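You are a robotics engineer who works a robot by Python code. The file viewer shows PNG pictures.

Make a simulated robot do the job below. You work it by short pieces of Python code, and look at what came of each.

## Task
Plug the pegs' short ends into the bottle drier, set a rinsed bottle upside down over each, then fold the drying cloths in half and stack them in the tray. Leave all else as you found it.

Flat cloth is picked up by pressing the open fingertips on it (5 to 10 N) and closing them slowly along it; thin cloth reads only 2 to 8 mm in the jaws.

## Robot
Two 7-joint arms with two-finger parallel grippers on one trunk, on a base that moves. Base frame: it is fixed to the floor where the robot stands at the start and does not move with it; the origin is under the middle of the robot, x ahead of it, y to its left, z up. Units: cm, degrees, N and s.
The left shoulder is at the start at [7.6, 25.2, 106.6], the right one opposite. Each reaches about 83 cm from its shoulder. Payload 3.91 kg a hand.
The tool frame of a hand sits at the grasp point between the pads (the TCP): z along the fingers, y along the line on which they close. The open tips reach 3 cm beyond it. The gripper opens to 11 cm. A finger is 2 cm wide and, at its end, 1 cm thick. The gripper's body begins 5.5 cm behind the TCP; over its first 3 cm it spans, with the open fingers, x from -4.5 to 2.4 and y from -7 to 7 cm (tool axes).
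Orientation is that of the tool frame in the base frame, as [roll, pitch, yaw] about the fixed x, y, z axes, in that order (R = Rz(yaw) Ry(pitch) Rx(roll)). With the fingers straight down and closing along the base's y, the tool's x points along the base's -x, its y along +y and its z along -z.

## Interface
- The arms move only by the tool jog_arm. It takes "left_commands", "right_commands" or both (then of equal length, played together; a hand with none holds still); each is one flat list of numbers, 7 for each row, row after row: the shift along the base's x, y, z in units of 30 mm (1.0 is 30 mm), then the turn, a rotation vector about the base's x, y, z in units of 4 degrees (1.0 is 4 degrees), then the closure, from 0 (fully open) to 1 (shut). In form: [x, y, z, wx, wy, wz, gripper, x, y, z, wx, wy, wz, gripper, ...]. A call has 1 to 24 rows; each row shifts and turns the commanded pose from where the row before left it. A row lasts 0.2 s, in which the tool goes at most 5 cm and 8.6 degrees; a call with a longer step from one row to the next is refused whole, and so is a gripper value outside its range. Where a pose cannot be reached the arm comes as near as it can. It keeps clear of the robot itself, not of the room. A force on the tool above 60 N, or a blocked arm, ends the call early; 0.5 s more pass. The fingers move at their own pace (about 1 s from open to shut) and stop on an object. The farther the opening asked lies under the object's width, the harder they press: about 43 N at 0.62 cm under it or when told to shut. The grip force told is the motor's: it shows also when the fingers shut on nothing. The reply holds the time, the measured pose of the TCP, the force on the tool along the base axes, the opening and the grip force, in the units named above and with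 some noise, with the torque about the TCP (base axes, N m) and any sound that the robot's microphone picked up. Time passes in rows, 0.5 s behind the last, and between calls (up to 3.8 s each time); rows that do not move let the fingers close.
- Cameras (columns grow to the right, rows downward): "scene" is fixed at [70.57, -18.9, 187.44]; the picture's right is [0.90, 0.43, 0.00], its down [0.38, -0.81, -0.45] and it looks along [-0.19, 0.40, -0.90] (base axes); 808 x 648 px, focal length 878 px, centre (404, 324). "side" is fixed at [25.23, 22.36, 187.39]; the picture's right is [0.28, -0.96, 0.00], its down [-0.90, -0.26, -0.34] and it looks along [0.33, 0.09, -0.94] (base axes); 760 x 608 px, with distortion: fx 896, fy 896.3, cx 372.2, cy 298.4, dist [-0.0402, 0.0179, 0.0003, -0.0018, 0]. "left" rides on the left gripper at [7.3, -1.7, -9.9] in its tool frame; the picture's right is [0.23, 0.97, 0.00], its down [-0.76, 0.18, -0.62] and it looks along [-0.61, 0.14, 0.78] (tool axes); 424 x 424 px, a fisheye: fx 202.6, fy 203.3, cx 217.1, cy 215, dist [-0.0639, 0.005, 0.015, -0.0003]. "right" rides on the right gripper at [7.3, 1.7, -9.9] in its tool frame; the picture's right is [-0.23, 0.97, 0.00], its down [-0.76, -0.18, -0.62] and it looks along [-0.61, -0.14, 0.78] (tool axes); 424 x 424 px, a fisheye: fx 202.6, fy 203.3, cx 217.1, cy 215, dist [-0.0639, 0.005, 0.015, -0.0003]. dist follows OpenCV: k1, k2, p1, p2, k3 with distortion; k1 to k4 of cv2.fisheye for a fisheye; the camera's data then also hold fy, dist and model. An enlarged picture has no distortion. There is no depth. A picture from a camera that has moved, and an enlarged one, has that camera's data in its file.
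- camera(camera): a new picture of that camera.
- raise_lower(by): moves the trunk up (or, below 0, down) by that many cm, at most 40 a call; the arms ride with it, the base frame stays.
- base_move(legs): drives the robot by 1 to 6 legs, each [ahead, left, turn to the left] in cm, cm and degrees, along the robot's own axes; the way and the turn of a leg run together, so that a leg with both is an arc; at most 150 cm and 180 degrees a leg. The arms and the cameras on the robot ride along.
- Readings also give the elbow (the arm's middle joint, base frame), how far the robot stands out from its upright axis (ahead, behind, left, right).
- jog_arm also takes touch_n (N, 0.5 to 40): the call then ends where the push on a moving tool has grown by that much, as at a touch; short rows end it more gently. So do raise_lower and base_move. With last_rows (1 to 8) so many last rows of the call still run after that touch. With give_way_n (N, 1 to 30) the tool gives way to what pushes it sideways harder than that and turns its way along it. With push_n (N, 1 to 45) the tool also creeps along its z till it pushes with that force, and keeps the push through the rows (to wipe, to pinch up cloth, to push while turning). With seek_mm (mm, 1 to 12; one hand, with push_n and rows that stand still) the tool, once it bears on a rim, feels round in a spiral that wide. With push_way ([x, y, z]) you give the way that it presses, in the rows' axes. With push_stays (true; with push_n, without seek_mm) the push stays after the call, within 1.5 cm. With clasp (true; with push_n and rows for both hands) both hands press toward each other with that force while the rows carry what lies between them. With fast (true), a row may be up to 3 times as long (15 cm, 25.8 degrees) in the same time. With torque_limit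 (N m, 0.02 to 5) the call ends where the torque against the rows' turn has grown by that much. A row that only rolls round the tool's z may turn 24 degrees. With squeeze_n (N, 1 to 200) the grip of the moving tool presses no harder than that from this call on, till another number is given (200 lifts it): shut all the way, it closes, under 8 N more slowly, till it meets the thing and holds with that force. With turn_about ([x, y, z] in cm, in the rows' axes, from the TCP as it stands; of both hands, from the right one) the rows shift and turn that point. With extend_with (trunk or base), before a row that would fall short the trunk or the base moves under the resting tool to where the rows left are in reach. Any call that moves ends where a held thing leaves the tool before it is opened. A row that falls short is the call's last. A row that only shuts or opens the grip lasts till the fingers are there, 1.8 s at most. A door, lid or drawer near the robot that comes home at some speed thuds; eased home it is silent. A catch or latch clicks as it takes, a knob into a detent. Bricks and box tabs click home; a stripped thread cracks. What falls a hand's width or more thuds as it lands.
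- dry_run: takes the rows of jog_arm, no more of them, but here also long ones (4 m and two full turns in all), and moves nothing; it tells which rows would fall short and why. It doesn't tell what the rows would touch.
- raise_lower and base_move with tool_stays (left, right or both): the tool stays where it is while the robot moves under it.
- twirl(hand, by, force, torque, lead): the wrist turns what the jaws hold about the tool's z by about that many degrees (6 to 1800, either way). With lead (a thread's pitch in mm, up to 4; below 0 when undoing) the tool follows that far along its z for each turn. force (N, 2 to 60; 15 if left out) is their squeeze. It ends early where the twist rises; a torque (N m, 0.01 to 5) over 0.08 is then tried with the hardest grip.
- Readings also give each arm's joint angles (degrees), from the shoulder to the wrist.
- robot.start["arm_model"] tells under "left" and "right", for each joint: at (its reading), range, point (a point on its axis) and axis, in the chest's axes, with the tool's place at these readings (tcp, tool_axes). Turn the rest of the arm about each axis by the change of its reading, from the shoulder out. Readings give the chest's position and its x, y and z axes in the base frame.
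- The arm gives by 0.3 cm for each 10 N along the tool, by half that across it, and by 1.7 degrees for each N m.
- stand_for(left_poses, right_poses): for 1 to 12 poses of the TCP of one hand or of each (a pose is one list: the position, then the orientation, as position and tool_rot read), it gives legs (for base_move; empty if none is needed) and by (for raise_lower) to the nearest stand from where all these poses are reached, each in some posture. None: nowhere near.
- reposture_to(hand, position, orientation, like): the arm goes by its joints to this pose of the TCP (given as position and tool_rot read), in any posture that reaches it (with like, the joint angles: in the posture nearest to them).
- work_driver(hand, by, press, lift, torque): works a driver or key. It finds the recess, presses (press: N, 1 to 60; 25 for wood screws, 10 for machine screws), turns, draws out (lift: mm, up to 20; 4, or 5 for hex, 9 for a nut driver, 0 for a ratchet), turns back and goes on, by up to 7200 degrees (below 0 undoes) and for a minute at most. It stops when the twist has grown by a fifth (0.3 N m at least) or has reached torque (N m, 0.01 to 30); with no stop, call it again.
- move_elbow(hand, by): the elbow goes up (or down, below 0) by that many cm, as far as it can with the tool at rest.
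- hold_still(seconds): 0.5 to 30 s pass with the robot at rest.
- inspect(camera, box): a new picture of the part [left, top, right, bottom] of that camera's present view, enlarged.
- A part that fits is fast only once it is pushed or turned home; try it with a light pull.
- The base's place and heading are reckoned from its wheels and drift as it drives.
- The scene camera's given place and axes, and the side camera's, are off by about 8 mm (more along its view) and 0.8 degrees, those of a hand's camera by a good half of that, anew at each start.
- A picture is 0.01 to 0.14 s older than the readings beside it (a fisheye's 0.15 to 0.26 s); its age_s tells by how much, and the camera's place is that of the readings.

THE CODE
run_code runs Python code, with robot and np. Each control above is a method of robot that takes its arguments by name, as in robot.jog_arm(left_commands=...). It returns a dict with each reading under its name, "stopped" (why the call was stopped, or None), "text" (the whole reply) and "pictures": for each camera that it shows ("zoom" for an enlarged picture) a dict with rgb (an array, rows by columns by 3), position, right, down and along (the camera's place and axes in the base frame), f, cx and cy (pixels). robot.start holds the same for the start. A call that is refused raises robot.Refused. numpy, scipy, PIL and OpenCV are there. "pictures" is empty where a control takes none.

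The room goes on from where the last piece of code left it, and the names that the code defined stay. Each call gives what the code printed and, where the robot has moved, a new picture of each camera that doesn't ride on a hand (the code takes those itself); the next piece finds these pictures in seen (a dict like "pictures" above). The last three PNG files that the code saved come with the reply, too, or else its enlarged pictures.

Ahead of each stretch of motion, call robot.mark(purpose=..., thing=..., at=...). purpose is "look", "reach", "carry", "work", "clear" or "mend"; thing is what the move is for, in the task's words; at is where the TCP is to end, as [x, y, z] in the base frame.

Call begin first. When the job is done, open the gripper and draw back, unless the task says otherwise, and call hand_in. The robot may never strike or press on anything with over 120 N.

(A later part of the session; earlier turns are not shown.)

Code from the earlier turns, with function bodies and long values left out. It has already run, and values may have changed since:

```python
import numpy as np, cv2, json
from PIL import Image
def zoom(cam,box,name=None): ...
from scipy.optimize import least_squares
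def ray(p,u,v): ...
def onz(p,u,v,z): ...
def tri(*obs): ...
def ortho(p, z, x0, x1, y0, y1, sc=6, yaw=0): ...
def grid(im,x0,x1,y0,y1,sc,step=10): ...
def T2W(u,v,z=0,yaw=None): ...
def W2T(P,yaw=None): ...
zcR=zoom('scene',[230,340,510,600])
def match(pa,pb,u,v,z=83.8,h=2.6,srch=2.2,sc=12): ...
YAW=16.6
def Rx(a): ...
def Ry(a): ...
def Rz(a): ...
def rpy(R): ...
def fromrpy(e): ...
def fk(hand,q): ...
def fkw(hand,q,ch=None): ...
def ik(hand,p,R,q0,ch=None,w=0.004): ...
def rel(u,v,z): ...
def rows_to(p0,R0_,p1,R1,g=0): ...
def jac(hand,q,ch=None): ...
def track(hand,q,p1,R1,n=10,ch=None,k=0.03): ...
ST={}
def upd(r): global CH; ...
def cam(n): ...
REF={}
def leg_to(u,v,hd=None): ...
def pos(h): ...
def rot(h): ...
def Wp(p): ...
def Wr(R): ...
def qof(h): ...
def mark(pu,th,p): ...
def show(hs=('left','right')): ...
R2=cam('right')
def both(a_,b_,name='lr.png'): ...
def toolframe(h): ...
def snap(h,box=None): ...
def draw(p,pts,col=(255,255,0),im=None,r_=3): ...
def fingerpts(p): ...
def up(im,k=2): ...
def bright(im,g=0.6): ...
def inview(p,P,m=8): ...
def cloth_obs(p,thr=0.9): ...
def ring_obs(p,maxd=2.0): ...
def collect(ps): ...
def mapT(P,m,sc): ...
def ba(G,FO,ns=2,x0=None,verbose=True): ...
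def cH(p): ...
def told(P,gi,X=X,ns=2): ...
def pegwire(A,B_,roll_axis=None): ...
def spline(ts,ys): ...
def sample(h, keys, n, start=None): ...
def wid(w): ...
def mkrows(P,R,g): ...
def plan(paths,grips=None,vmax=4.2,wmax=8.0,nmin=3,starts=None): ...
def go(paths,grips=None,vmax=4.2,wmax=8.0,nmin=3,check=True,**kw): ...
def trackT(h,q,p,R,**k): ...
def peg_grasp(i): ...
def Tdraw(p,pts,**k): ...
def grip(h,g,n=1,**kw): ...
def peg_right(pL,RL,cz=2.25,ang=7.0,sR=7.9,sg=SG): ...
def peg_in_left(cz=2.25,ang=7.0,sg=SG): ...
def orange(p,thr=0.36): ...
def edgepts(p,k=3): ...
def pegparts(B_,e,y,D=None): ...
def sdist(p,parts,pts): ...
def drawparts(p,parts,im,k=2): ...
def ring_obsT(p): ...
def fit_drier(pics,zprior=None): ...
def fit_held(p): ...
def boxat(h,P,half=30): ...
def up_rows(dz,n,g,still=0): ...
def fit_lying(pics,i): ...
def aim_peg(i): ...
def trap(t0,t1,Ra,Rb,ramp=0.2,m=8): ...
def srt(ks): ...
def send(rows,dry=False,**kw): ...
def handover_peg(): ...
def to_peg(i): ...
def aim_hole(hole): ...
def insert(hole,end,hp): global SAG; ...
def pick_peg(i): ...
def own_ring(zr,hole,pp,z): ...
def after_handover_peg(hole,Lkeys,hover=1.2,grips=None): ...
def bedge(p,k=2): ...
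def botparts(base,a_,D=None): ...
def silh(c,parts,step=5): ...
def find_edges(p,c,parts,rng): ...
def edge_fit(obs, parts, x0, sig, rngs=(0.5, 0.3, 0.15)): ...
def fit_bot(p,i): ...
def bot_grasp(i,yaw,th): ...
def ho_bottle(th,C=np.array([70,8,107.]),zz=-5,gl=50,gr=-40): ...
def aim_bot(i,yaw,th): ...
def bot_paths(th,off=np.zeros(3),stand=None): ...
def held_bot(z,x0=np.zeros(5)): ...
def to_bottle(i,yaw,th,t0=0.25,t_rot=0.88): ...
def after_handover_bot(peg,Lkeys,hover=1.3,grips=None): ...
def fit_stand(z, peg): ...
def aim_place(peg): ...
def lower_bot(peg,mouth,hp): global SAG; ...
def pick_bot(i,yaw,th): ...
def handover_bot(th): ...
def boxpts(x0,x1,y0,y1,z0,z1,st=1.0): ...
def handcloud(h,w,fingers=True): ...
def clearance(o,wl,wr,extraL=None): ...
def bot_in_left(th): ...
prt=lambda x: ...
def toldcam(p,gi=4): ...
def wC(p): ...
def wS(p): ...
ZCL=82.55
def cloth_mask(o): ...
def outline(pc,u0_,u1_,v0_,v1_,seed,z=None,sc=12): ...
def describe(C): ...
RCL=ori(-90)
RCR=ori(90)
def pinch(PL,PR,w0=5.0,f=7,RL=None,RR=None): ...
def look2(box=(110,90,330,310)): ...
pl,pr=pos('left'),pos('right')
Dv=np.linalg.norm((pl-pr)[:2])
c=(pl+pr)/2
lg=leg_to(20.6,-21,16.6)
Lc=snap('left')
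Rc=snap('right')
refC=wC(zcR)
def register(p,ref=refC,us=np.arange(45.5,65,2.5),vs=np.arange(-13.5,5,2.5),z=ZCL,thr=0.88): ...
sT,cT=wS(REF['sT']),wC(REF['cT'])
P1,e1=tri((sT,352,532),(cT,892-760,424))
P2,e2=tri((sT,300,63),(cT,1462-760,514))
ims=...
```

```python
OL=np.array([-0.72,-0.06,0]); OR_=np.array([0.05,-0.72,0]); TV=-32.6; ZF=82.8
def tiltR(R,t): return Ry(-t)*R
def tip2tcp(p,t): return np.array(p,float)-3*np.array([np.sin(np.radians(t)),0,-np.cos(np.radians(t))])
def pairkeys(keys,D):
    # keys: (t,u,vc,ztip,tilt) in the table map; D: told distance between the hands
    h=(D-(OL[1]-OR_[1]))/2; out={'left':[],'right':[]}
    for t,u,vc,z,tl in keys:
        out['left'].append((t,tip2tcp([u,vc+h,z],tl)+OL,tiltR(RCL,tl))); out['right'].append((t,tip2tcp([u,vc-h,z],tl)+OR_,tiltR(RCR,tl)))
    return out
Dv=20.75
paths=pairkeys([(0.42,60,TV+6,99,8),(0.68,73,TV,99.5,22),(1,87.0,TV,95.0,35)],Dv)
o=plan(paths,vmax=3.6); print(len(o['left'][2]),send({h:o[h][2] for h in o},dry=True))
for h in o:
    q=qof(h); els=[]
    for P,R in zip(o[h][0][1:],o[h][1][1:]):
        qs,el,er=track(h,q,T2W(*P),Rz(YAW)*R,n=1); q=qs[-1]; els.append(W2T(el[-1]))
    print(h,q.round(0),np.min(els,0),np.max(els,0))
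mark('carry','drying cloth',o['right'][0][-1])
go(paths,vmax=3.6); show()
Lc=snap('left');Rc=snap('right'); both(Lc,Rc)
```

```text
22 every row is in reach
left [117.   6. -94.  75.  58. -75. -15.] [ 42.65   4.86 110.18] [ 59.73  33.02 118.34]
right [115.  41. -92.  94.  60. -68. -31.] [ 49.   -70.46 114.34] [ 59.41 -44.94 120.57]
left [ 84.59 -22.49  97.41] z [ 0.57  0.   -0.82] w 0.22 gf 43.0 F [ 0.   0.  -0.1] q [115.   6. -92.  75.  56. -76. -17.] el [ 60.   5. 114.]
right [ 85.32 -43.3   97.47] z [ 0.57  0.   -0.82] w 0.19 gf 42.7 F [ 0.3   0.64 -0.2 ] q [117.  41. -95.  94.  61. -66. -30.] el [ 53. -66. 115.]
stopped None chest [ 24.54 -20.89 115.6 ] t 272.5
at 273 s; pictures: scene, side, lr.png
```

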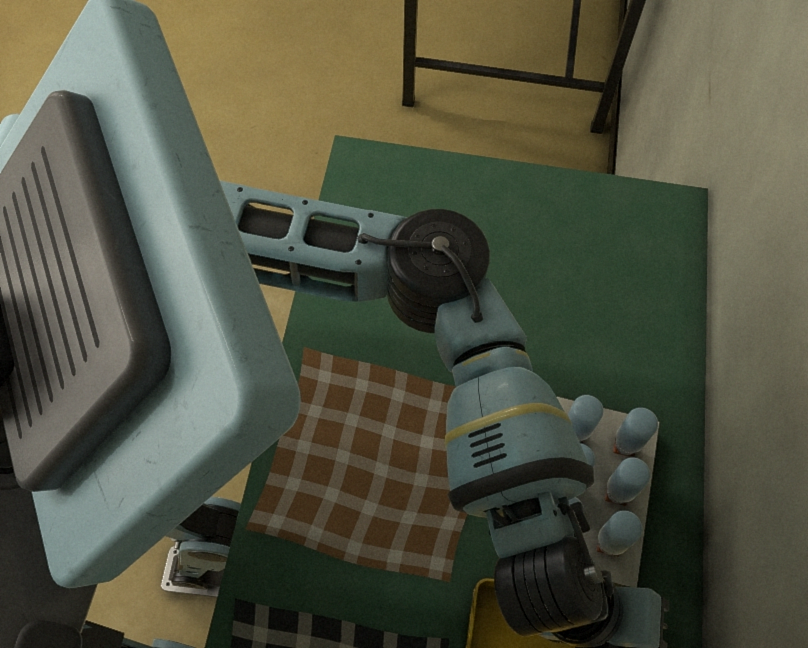

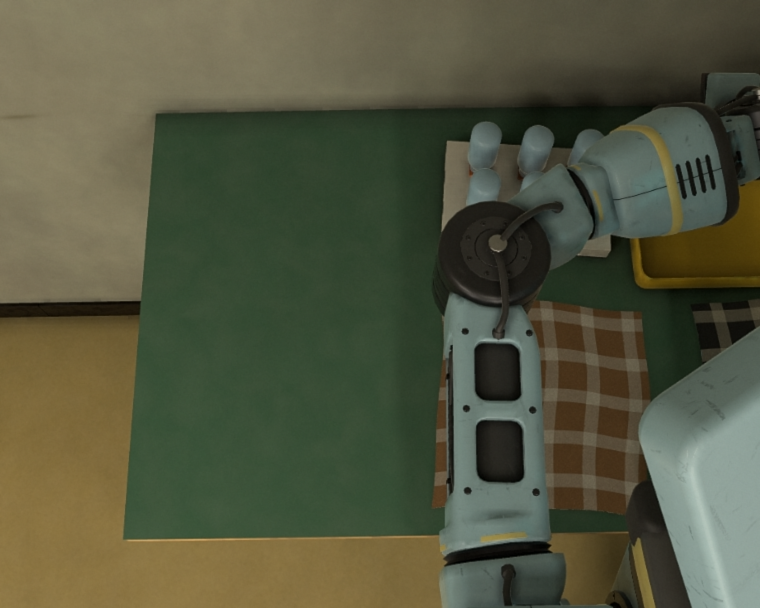

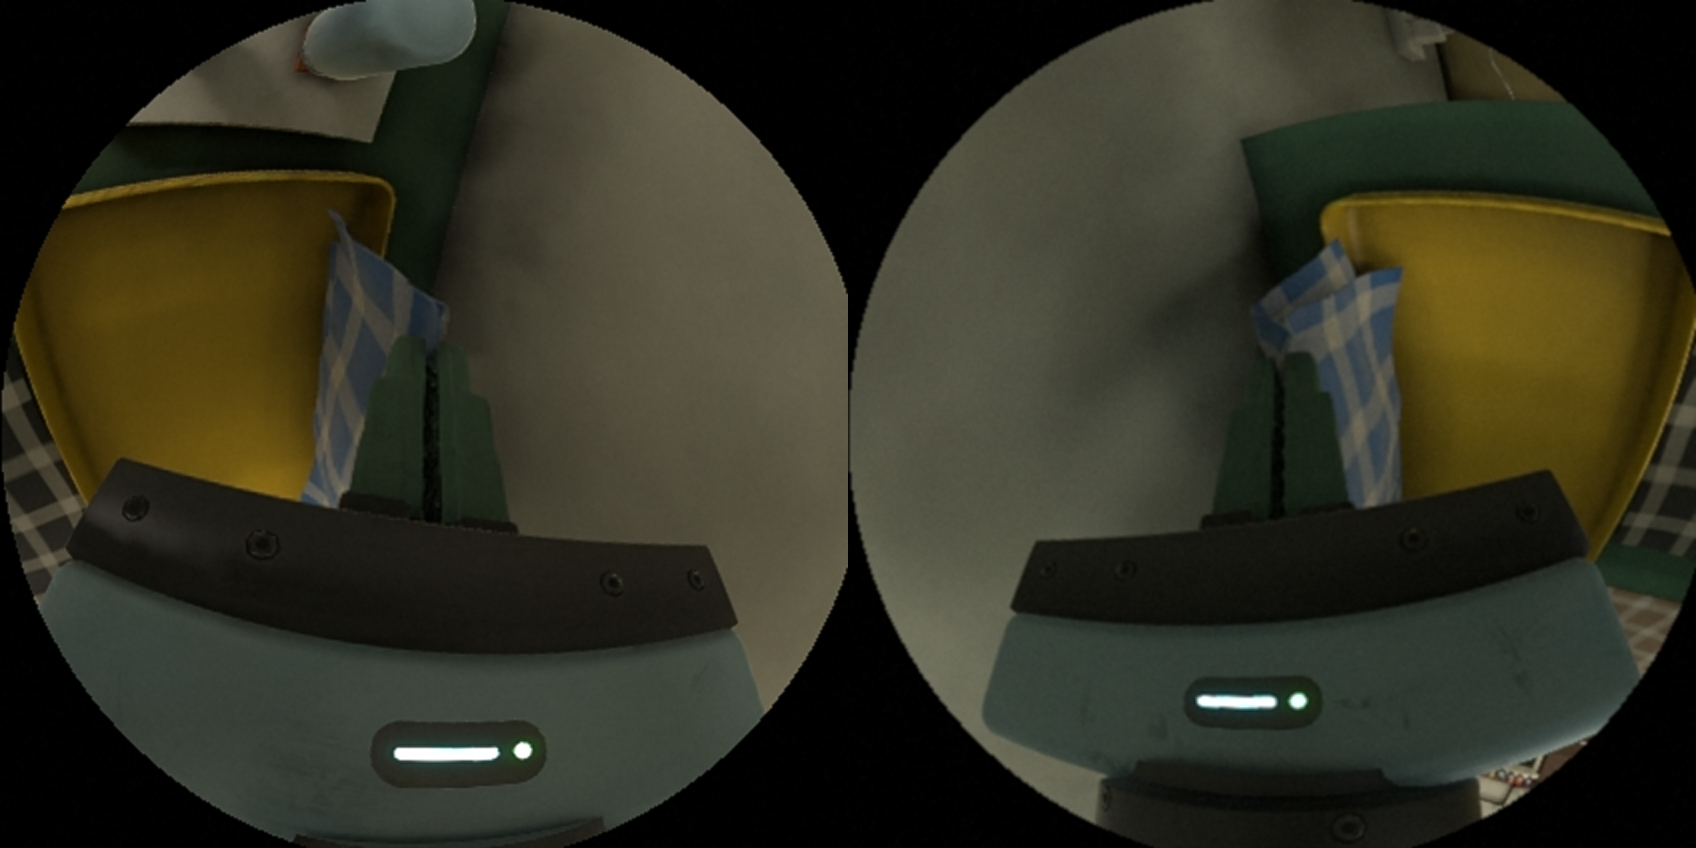

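```python
a1=snap('left',[120,70,260,260]); a2=snap('right',[170,70,310,260])
def traypts(O,z): 
    return [np.array([u,v,z])+O for u in np.linspace(69.9,89.3,14) for v in(-17.2,-48.0)]+[np.array([u,v,z])+O for v in np.linspace(-48,-17.2,20) for u in(69.9,89.3)]
Image.fromarray(np.hstack([up(Tdraw(p,traypts(O,85.8),im=bright(p['rgb']),r_=1,col=(255,0,0))) for p,O in((a1,OL),(a2,OR_))])).save('a.png')
Image.fromarray(np.hstack([up(Tdraw(p,traypts(O,85.8),im=bright(p['rgb']),r_=1,col=(255,0,0))) for p,O in((Lc,OL),(Rc,OR_))])).save('b.png')
for p,q,u in((Lc,(329/2,210/2),86.6),(Rc,((1402-848)/2,267/2),87.0),(Rc,((1338-848)/2,240/2),88.5)):
    print([W2T(onz(cH(p),*q,zz)).round(1).tolist() for zz in(83,84.5,86,88)])
```

```text
[[86.9, -19.4, 83.0], [86.3, -19.1, 84.5], [85.7, -18.9, 86.0], [84.9, -18.5, 88.0]]
[[86.8, -43.8, 83.0], [86.2, -44.3, 84.5], [85.6, -44.8, 86.0], [84.8, -45.4, 88.0]]
[[90.8, -45.4, 83.0], [89.9, -45.8, 84.5], [89.0, -46.2, 86.0], [87.9, -46.7, 88.0]]
at 273 s; pictures: a.png, b.png
```

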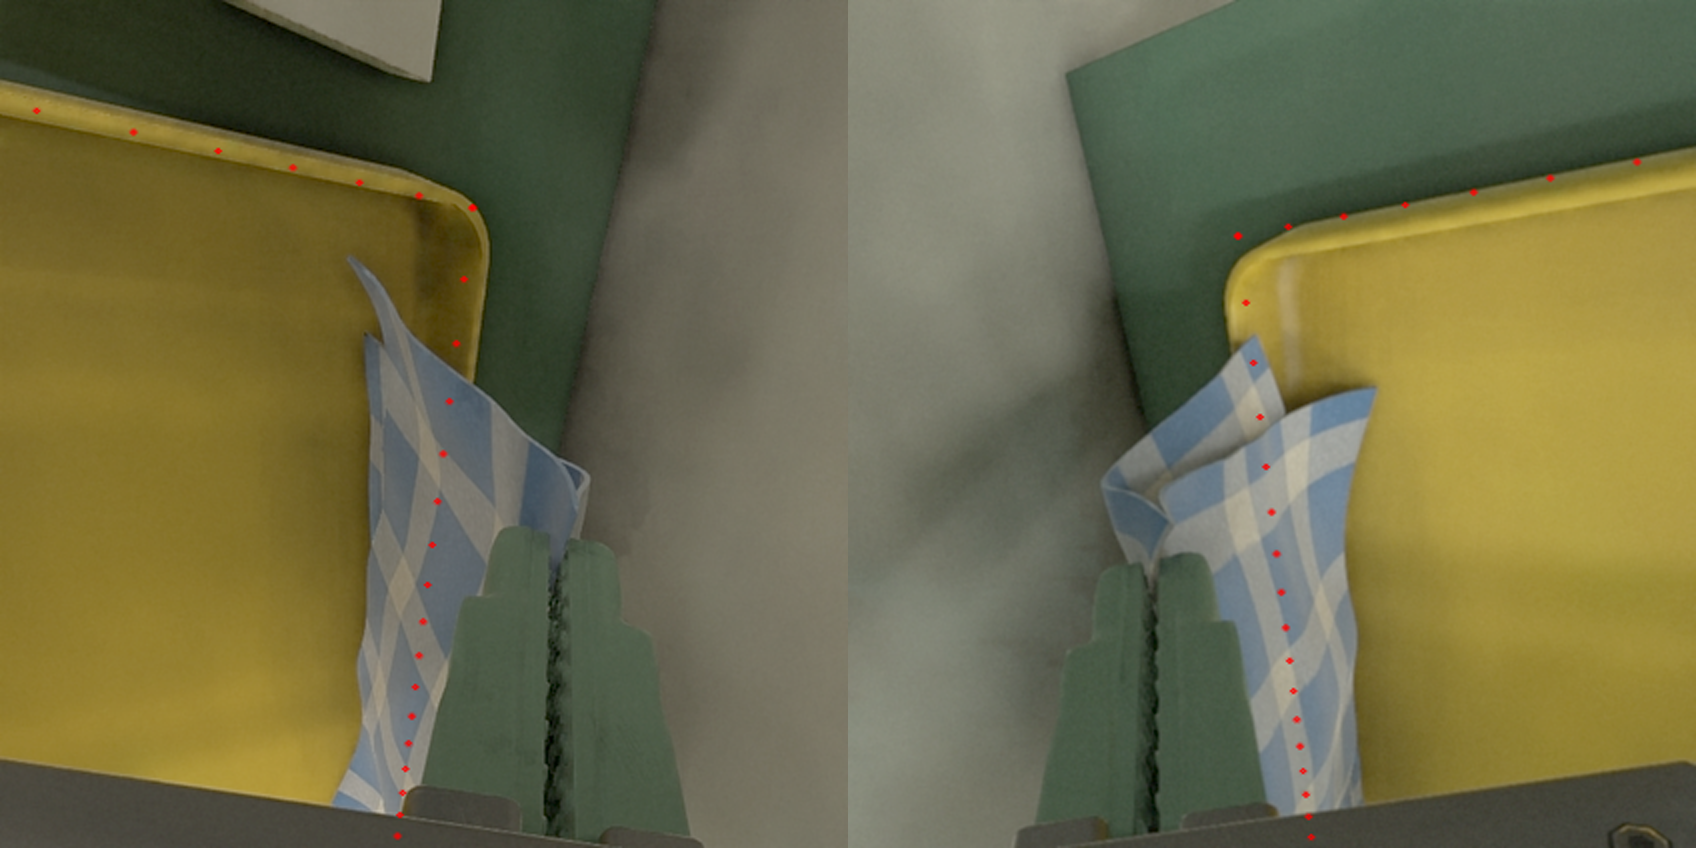

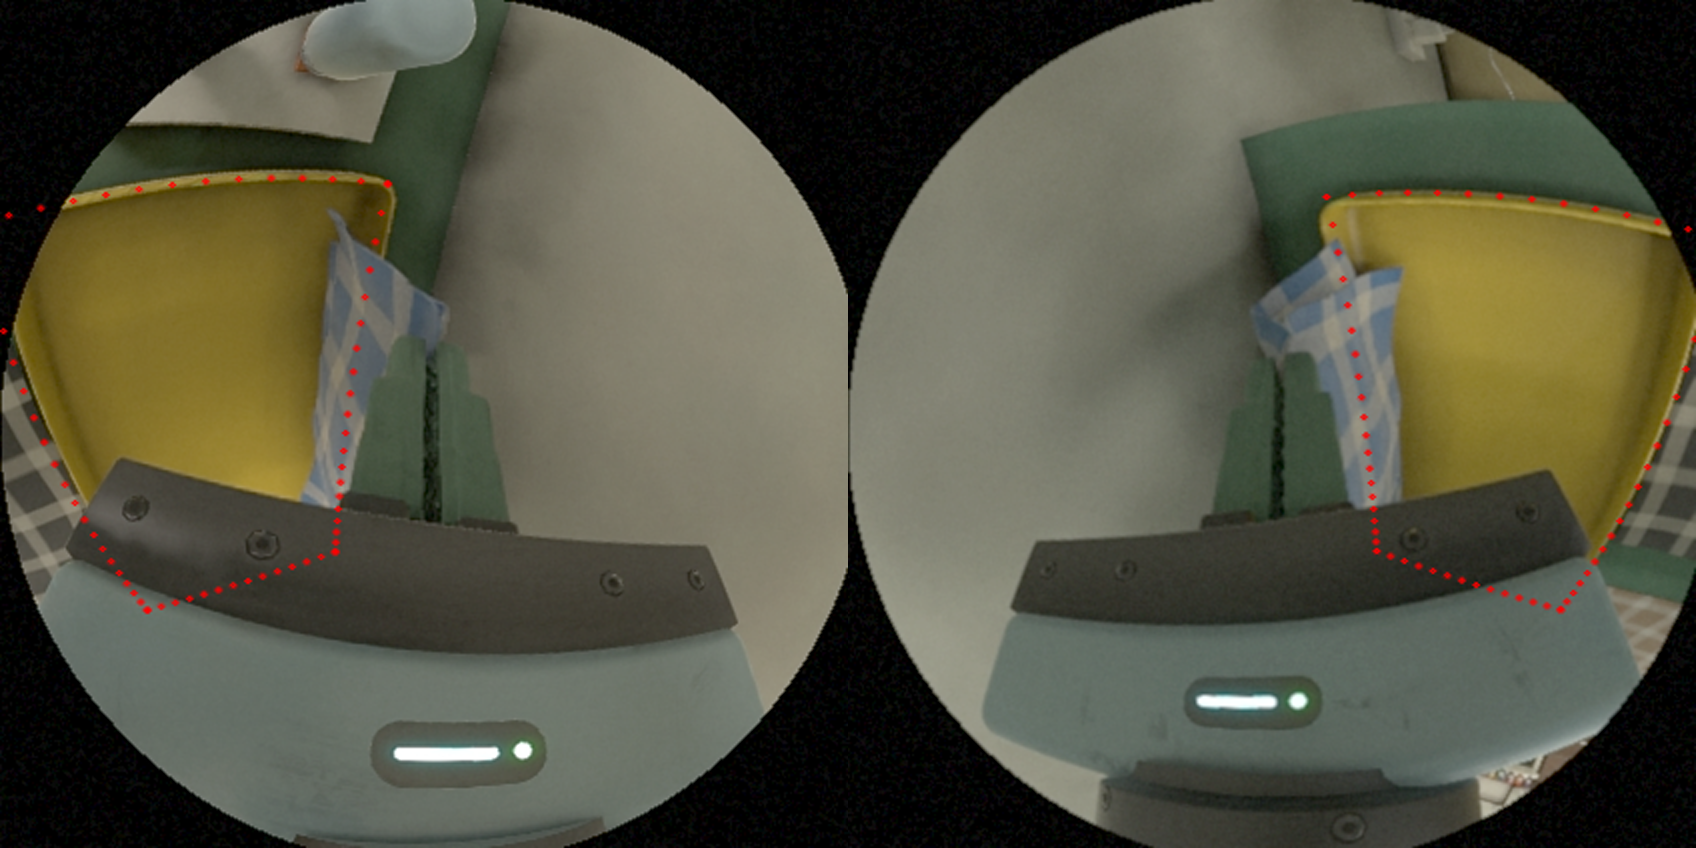

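```python
TV=-32.3
def lay(dz=0.0,D=None,uend=75.5):
    paths=pairkeys([(0.2,86.3,TV,92.8+dz,35),(0.45,83.0,TV,91.1+dz,35),(0.72,79.3,TV,87.8+dz,35),(1,uend,TV,84.0+dz,35)],D or Dv)
    mark('work','drying cloth',paths['right'][-1][1]); go(paths,nmin=18); show()
lay()
a1,a2=look2((90,70,350,330))
```

```text
left [ 73.   -22.3   86.57] z [ 0.57 -0.   -0.82] w 0.22 gf 42.8 F [ 0.29 -0.09 -0.1 ] q [ 105.   11. -100.   99.   42.  -82.    5.] el [ 59.   8. 108.]
right [ 73.84 -43.05  86.48] z [ 0.57  0.   -0.82] w 0.19 gf 43.1 F [ 0.38  0.93 -0.1 ] q [ 106.   50. -100.  117.   40.  -67.  -10.] el [ 50. -70. 110.]
stopped None chest [ 24.61 -20.86 115.42] t 276.7
at 277 s; pictures: scene, side, a.png
```

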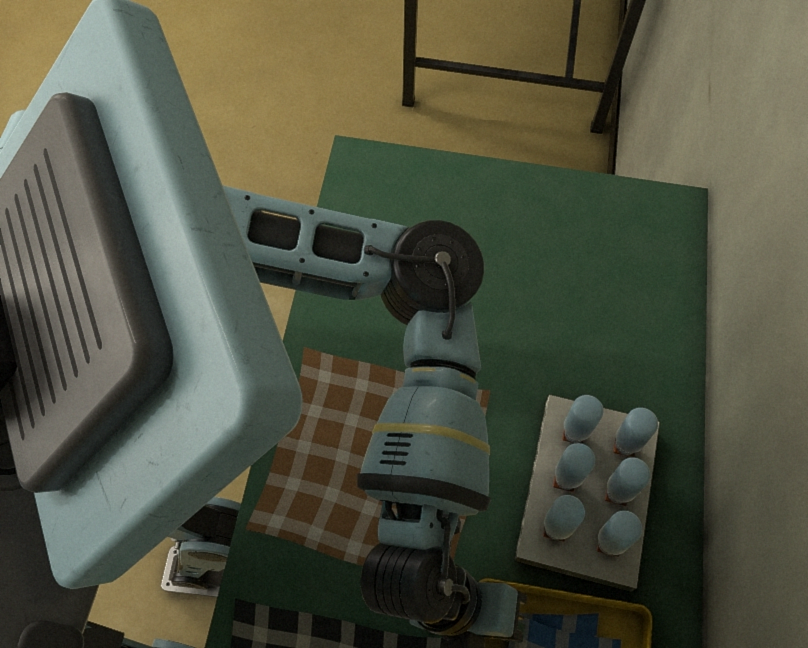

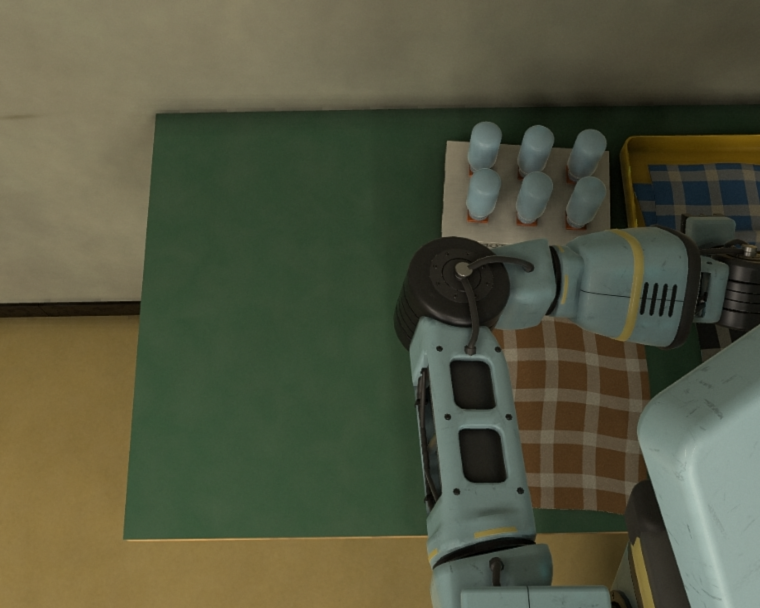

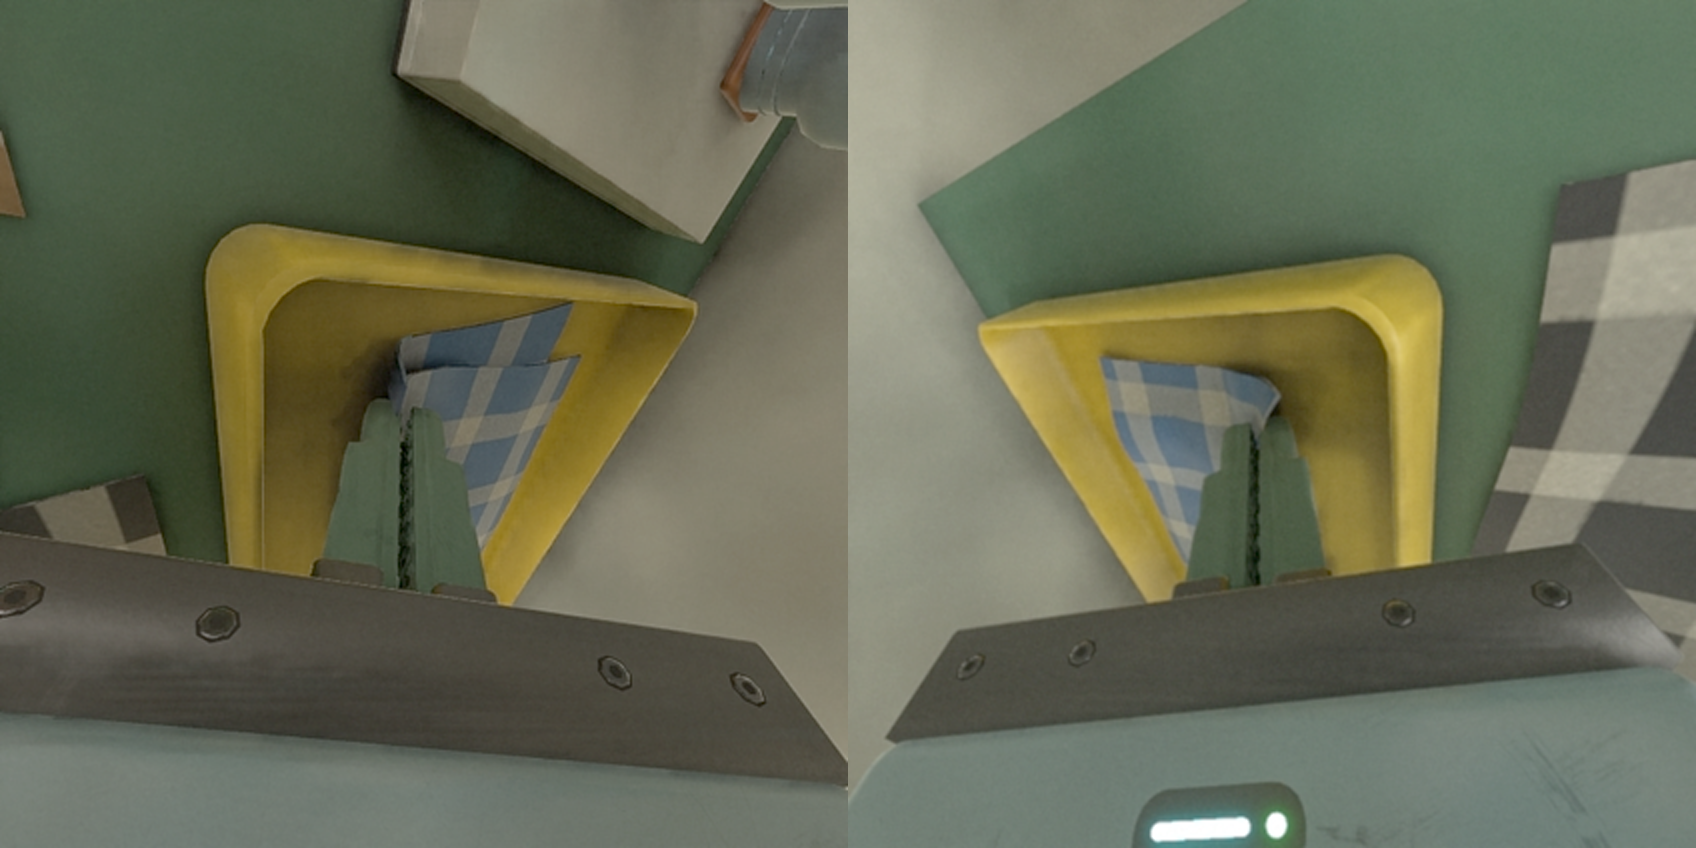

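```python
def trayview(name='b.png',z=83.0,hands=True):
    zs_=zoom('side',[610,130,760,290]); zc_=zoom('scene',[460,560,660,648]); B_=(68,92,-50,-15)
    cams=[wS(zs_),wC(zc_)]; offs=[np.zeros(3)]*2
    if hands: cams+=[cH(snap('left')),cH(snap('right'))]; offs+=[OL,OR_]
    ims=[grid(bright(ortho(c,z,B_[0]+O[0],B_[1]+O[0],B_[2]+O[1],B_[3]+O[1],22,YAW))[:526,:768],*B_,22,5) for c,O in zip(cams,offs)]
    Image.fromarray(np.vstack([np.hstack(ims[i:i+2]) for i in range(0,len(ims),2)])).save(name)
trayview()
```

```text
at 277 s; pictures: b.png
```

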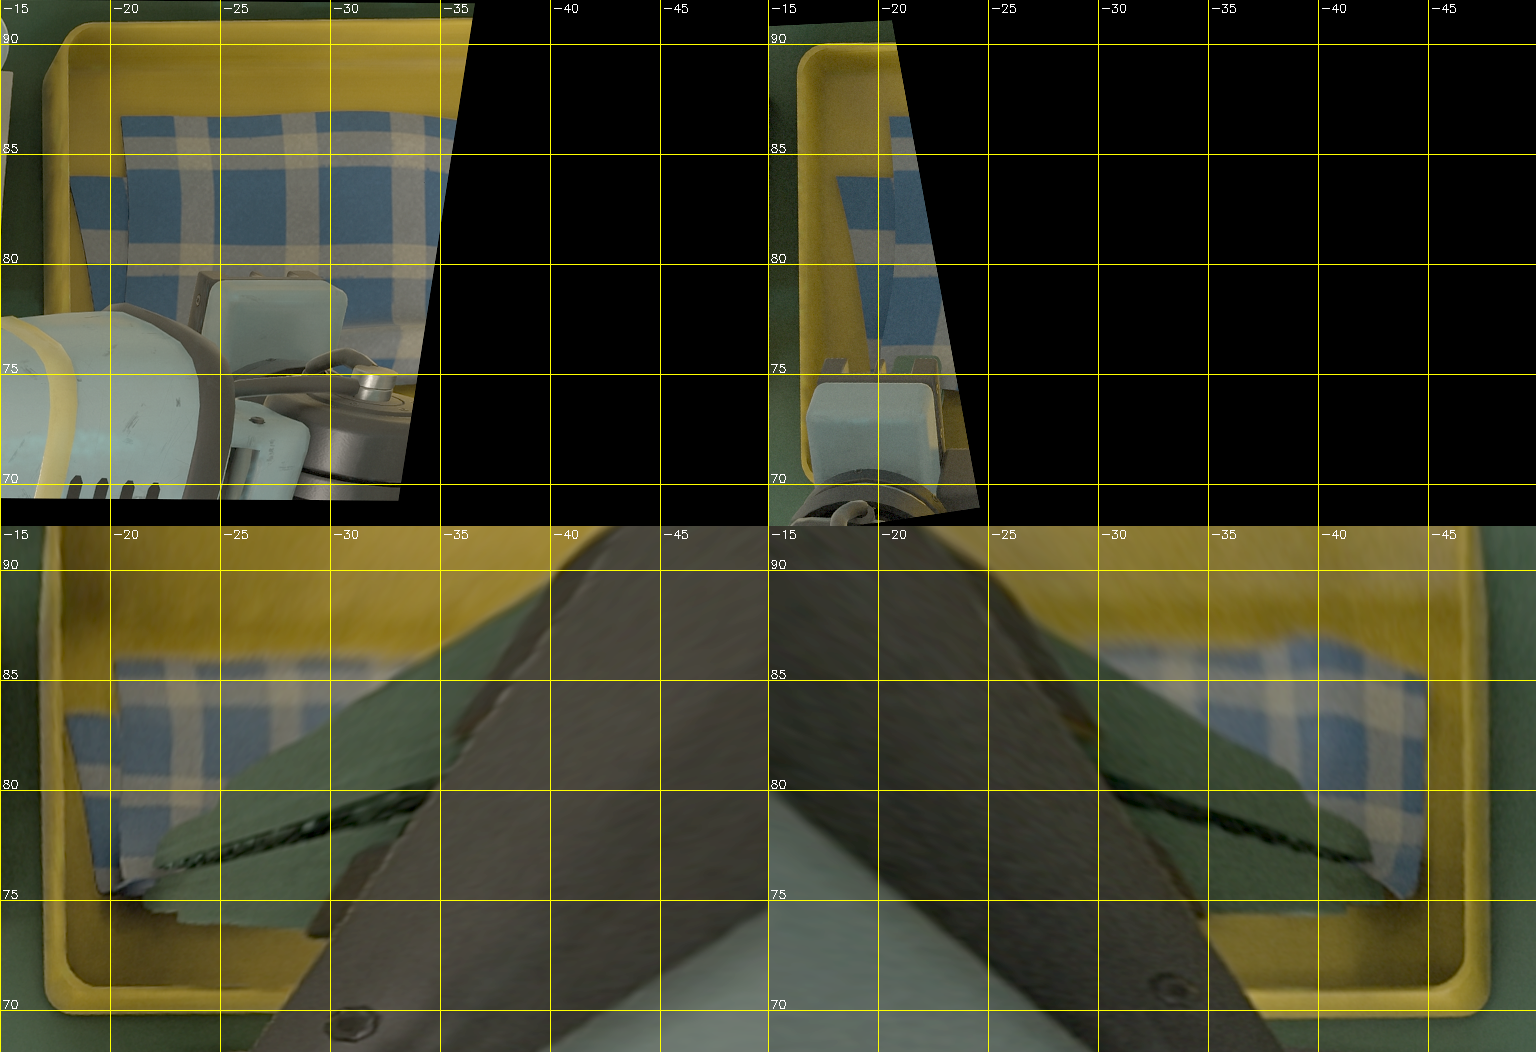

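```python
def release(back=7.0):
    zt_=rot('left').apply([0,0,1.]); pl,pr=pos('left'),pos('right'); mark('clear','drying cloth',pr-zt_*back)
    k=lambda p:[(0.3,p+[0,0,0.35],None),(0.6,p-zt_*2.5+[-0.3,0,0.3],None),(1,p-zt_*back+[1.0,0,2.5],None)]
    go({'left':k(pl),'right':k(pr)},{'left':[(0,wid(2.4))],'right':[(0,wid(2.4))]},nmin=12); show()
release()
a1,a2=look2((90,70,350,330)); trayview()
```

```text
left [ 70.01 -22.34  94.77] z [ 0.57 -0.   -0.82] w 2.43 gf 0.1 F [ 0.37  0.2  -0.1 ] q [112.  12. -94. 108.  50. -91.   7.] el [ 59.   9. 112.]
right [ 70.79 -43.05  94.7 ] z [ 0.57  0.   -0.82] w 2.4 gf 0.1 F [ 0.21  0.35 -0.3 ] q [114.  55. -97. 127.  50. -75. -11.] el [ 48. -71. 114.]
stopped None chest [ 24.59 -20.87 115.45] t 279.8
at 280 s; pictures: scene, side, a.png, b.png
```

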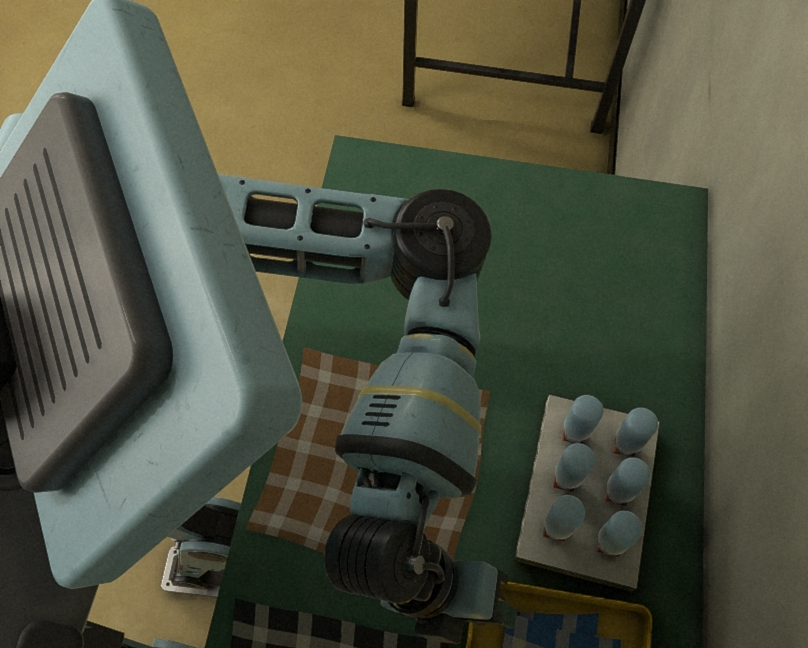

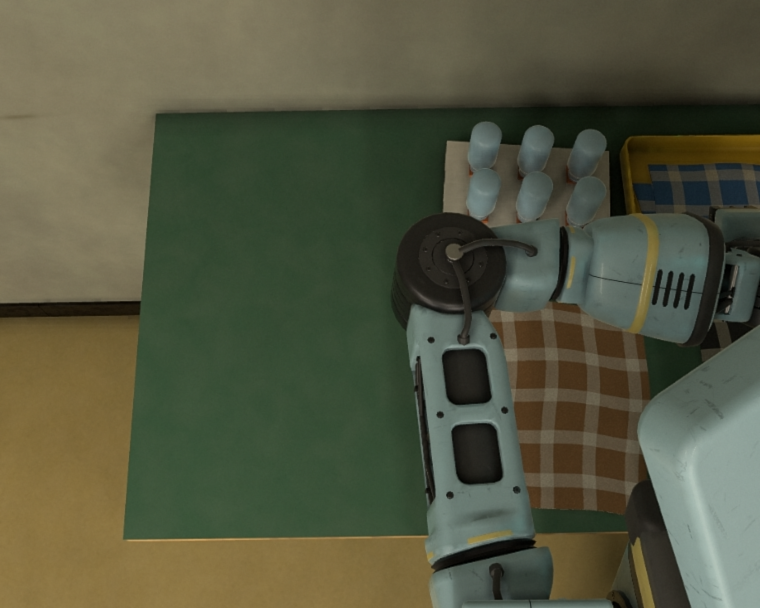

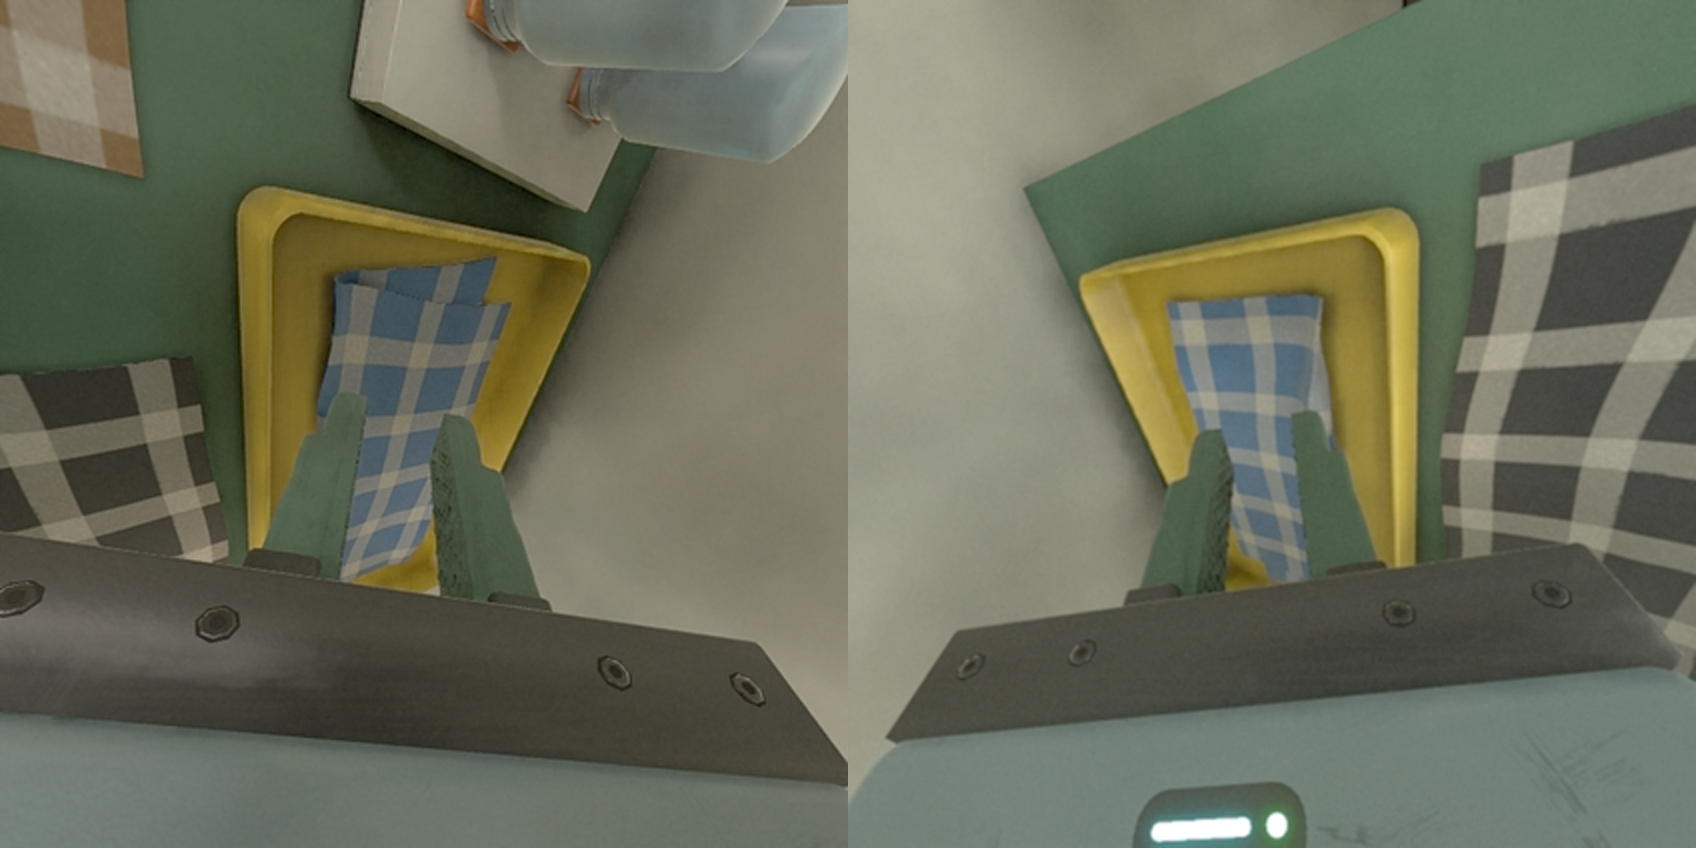

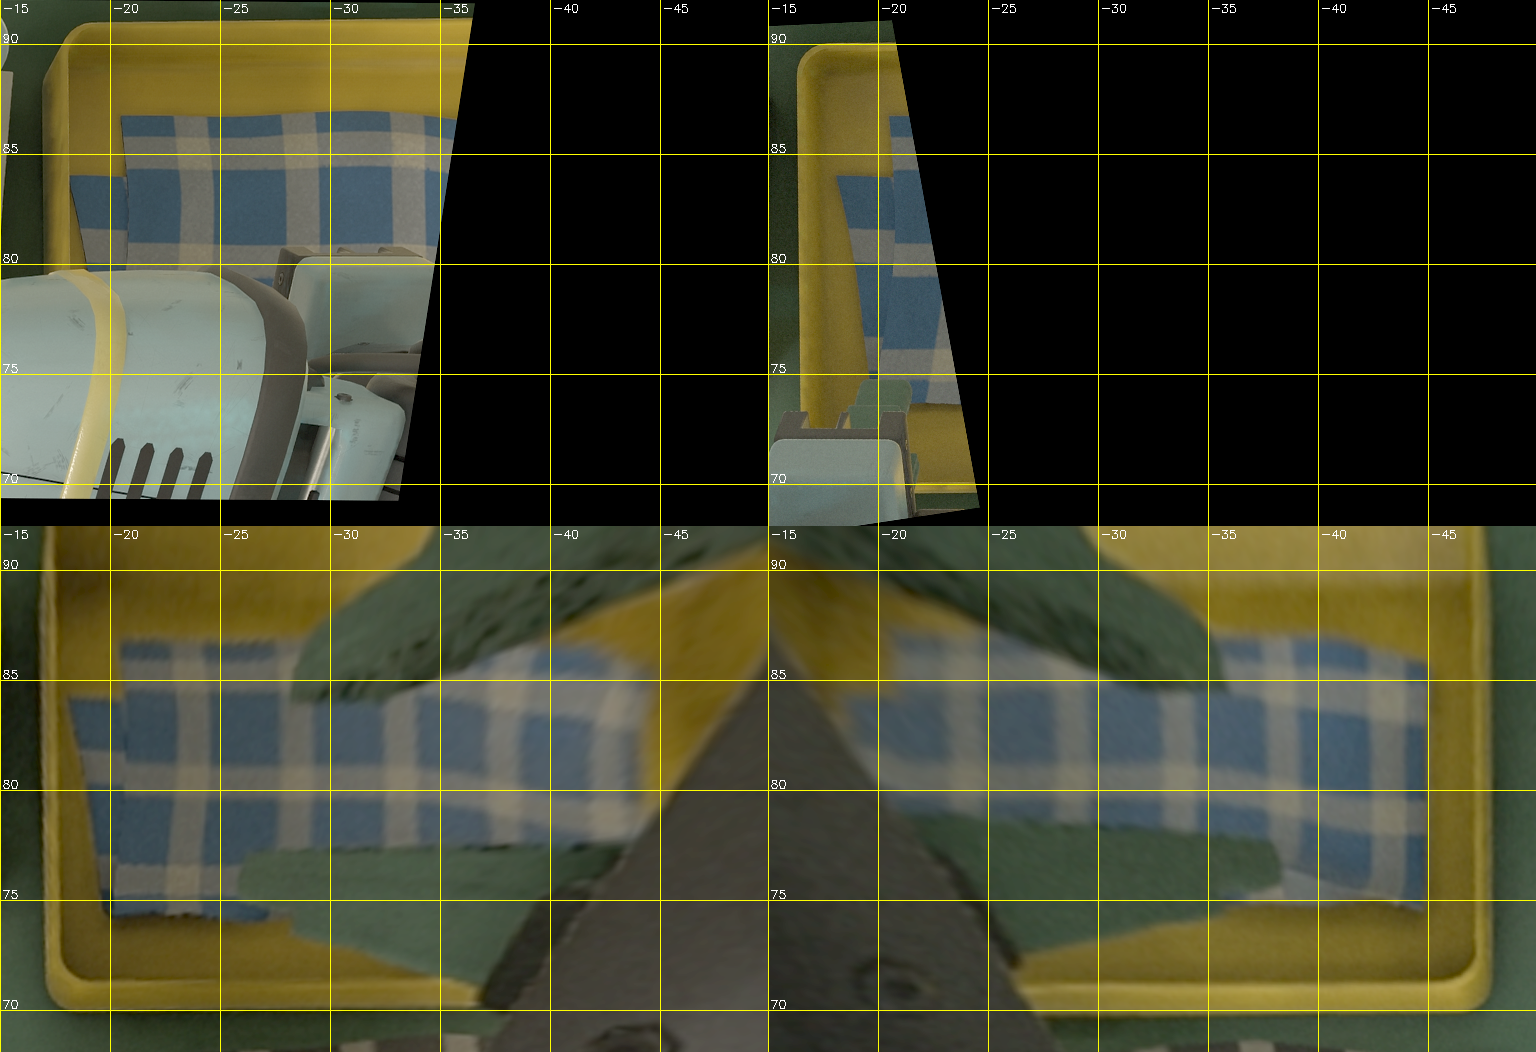

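```python
b1=snap('left',boxat('left',np.array([78,-21,83.])+OL,42)); b2=snap('right',boxat('right',np.array([78,-43,83.])+OR_,42))
Image.fromarray(np.hstack([up(bright(x['rgb'])) for x in(b1,b2)])).save('a.png')
c1=snap('left',boxat('left',np.array([79,-35,83.])+OL,36)); c2=snap('right',boxat('right',np.array([79,-30,83.])+OR_,36))
Image.fromarray(np.hstack([up(bright(x['rgb'])) for x in(c1,c2)])).save('b.png')
B_=(70,90,-48,-16)
Image.fromarray(np.hstack([grid(bright(ortho(cH(p),82.8,B_[0]+O[0],B_[1]+O[0],B_[2]+O[1],B_[3]+O[1],26,YAW))[:518,:830],*B_,26,5) for p,O in((b1,OL),(b2,OR_))])).save('c.png')
```

```text
at 280 s; pictures: a.png, b.png, c.png
```

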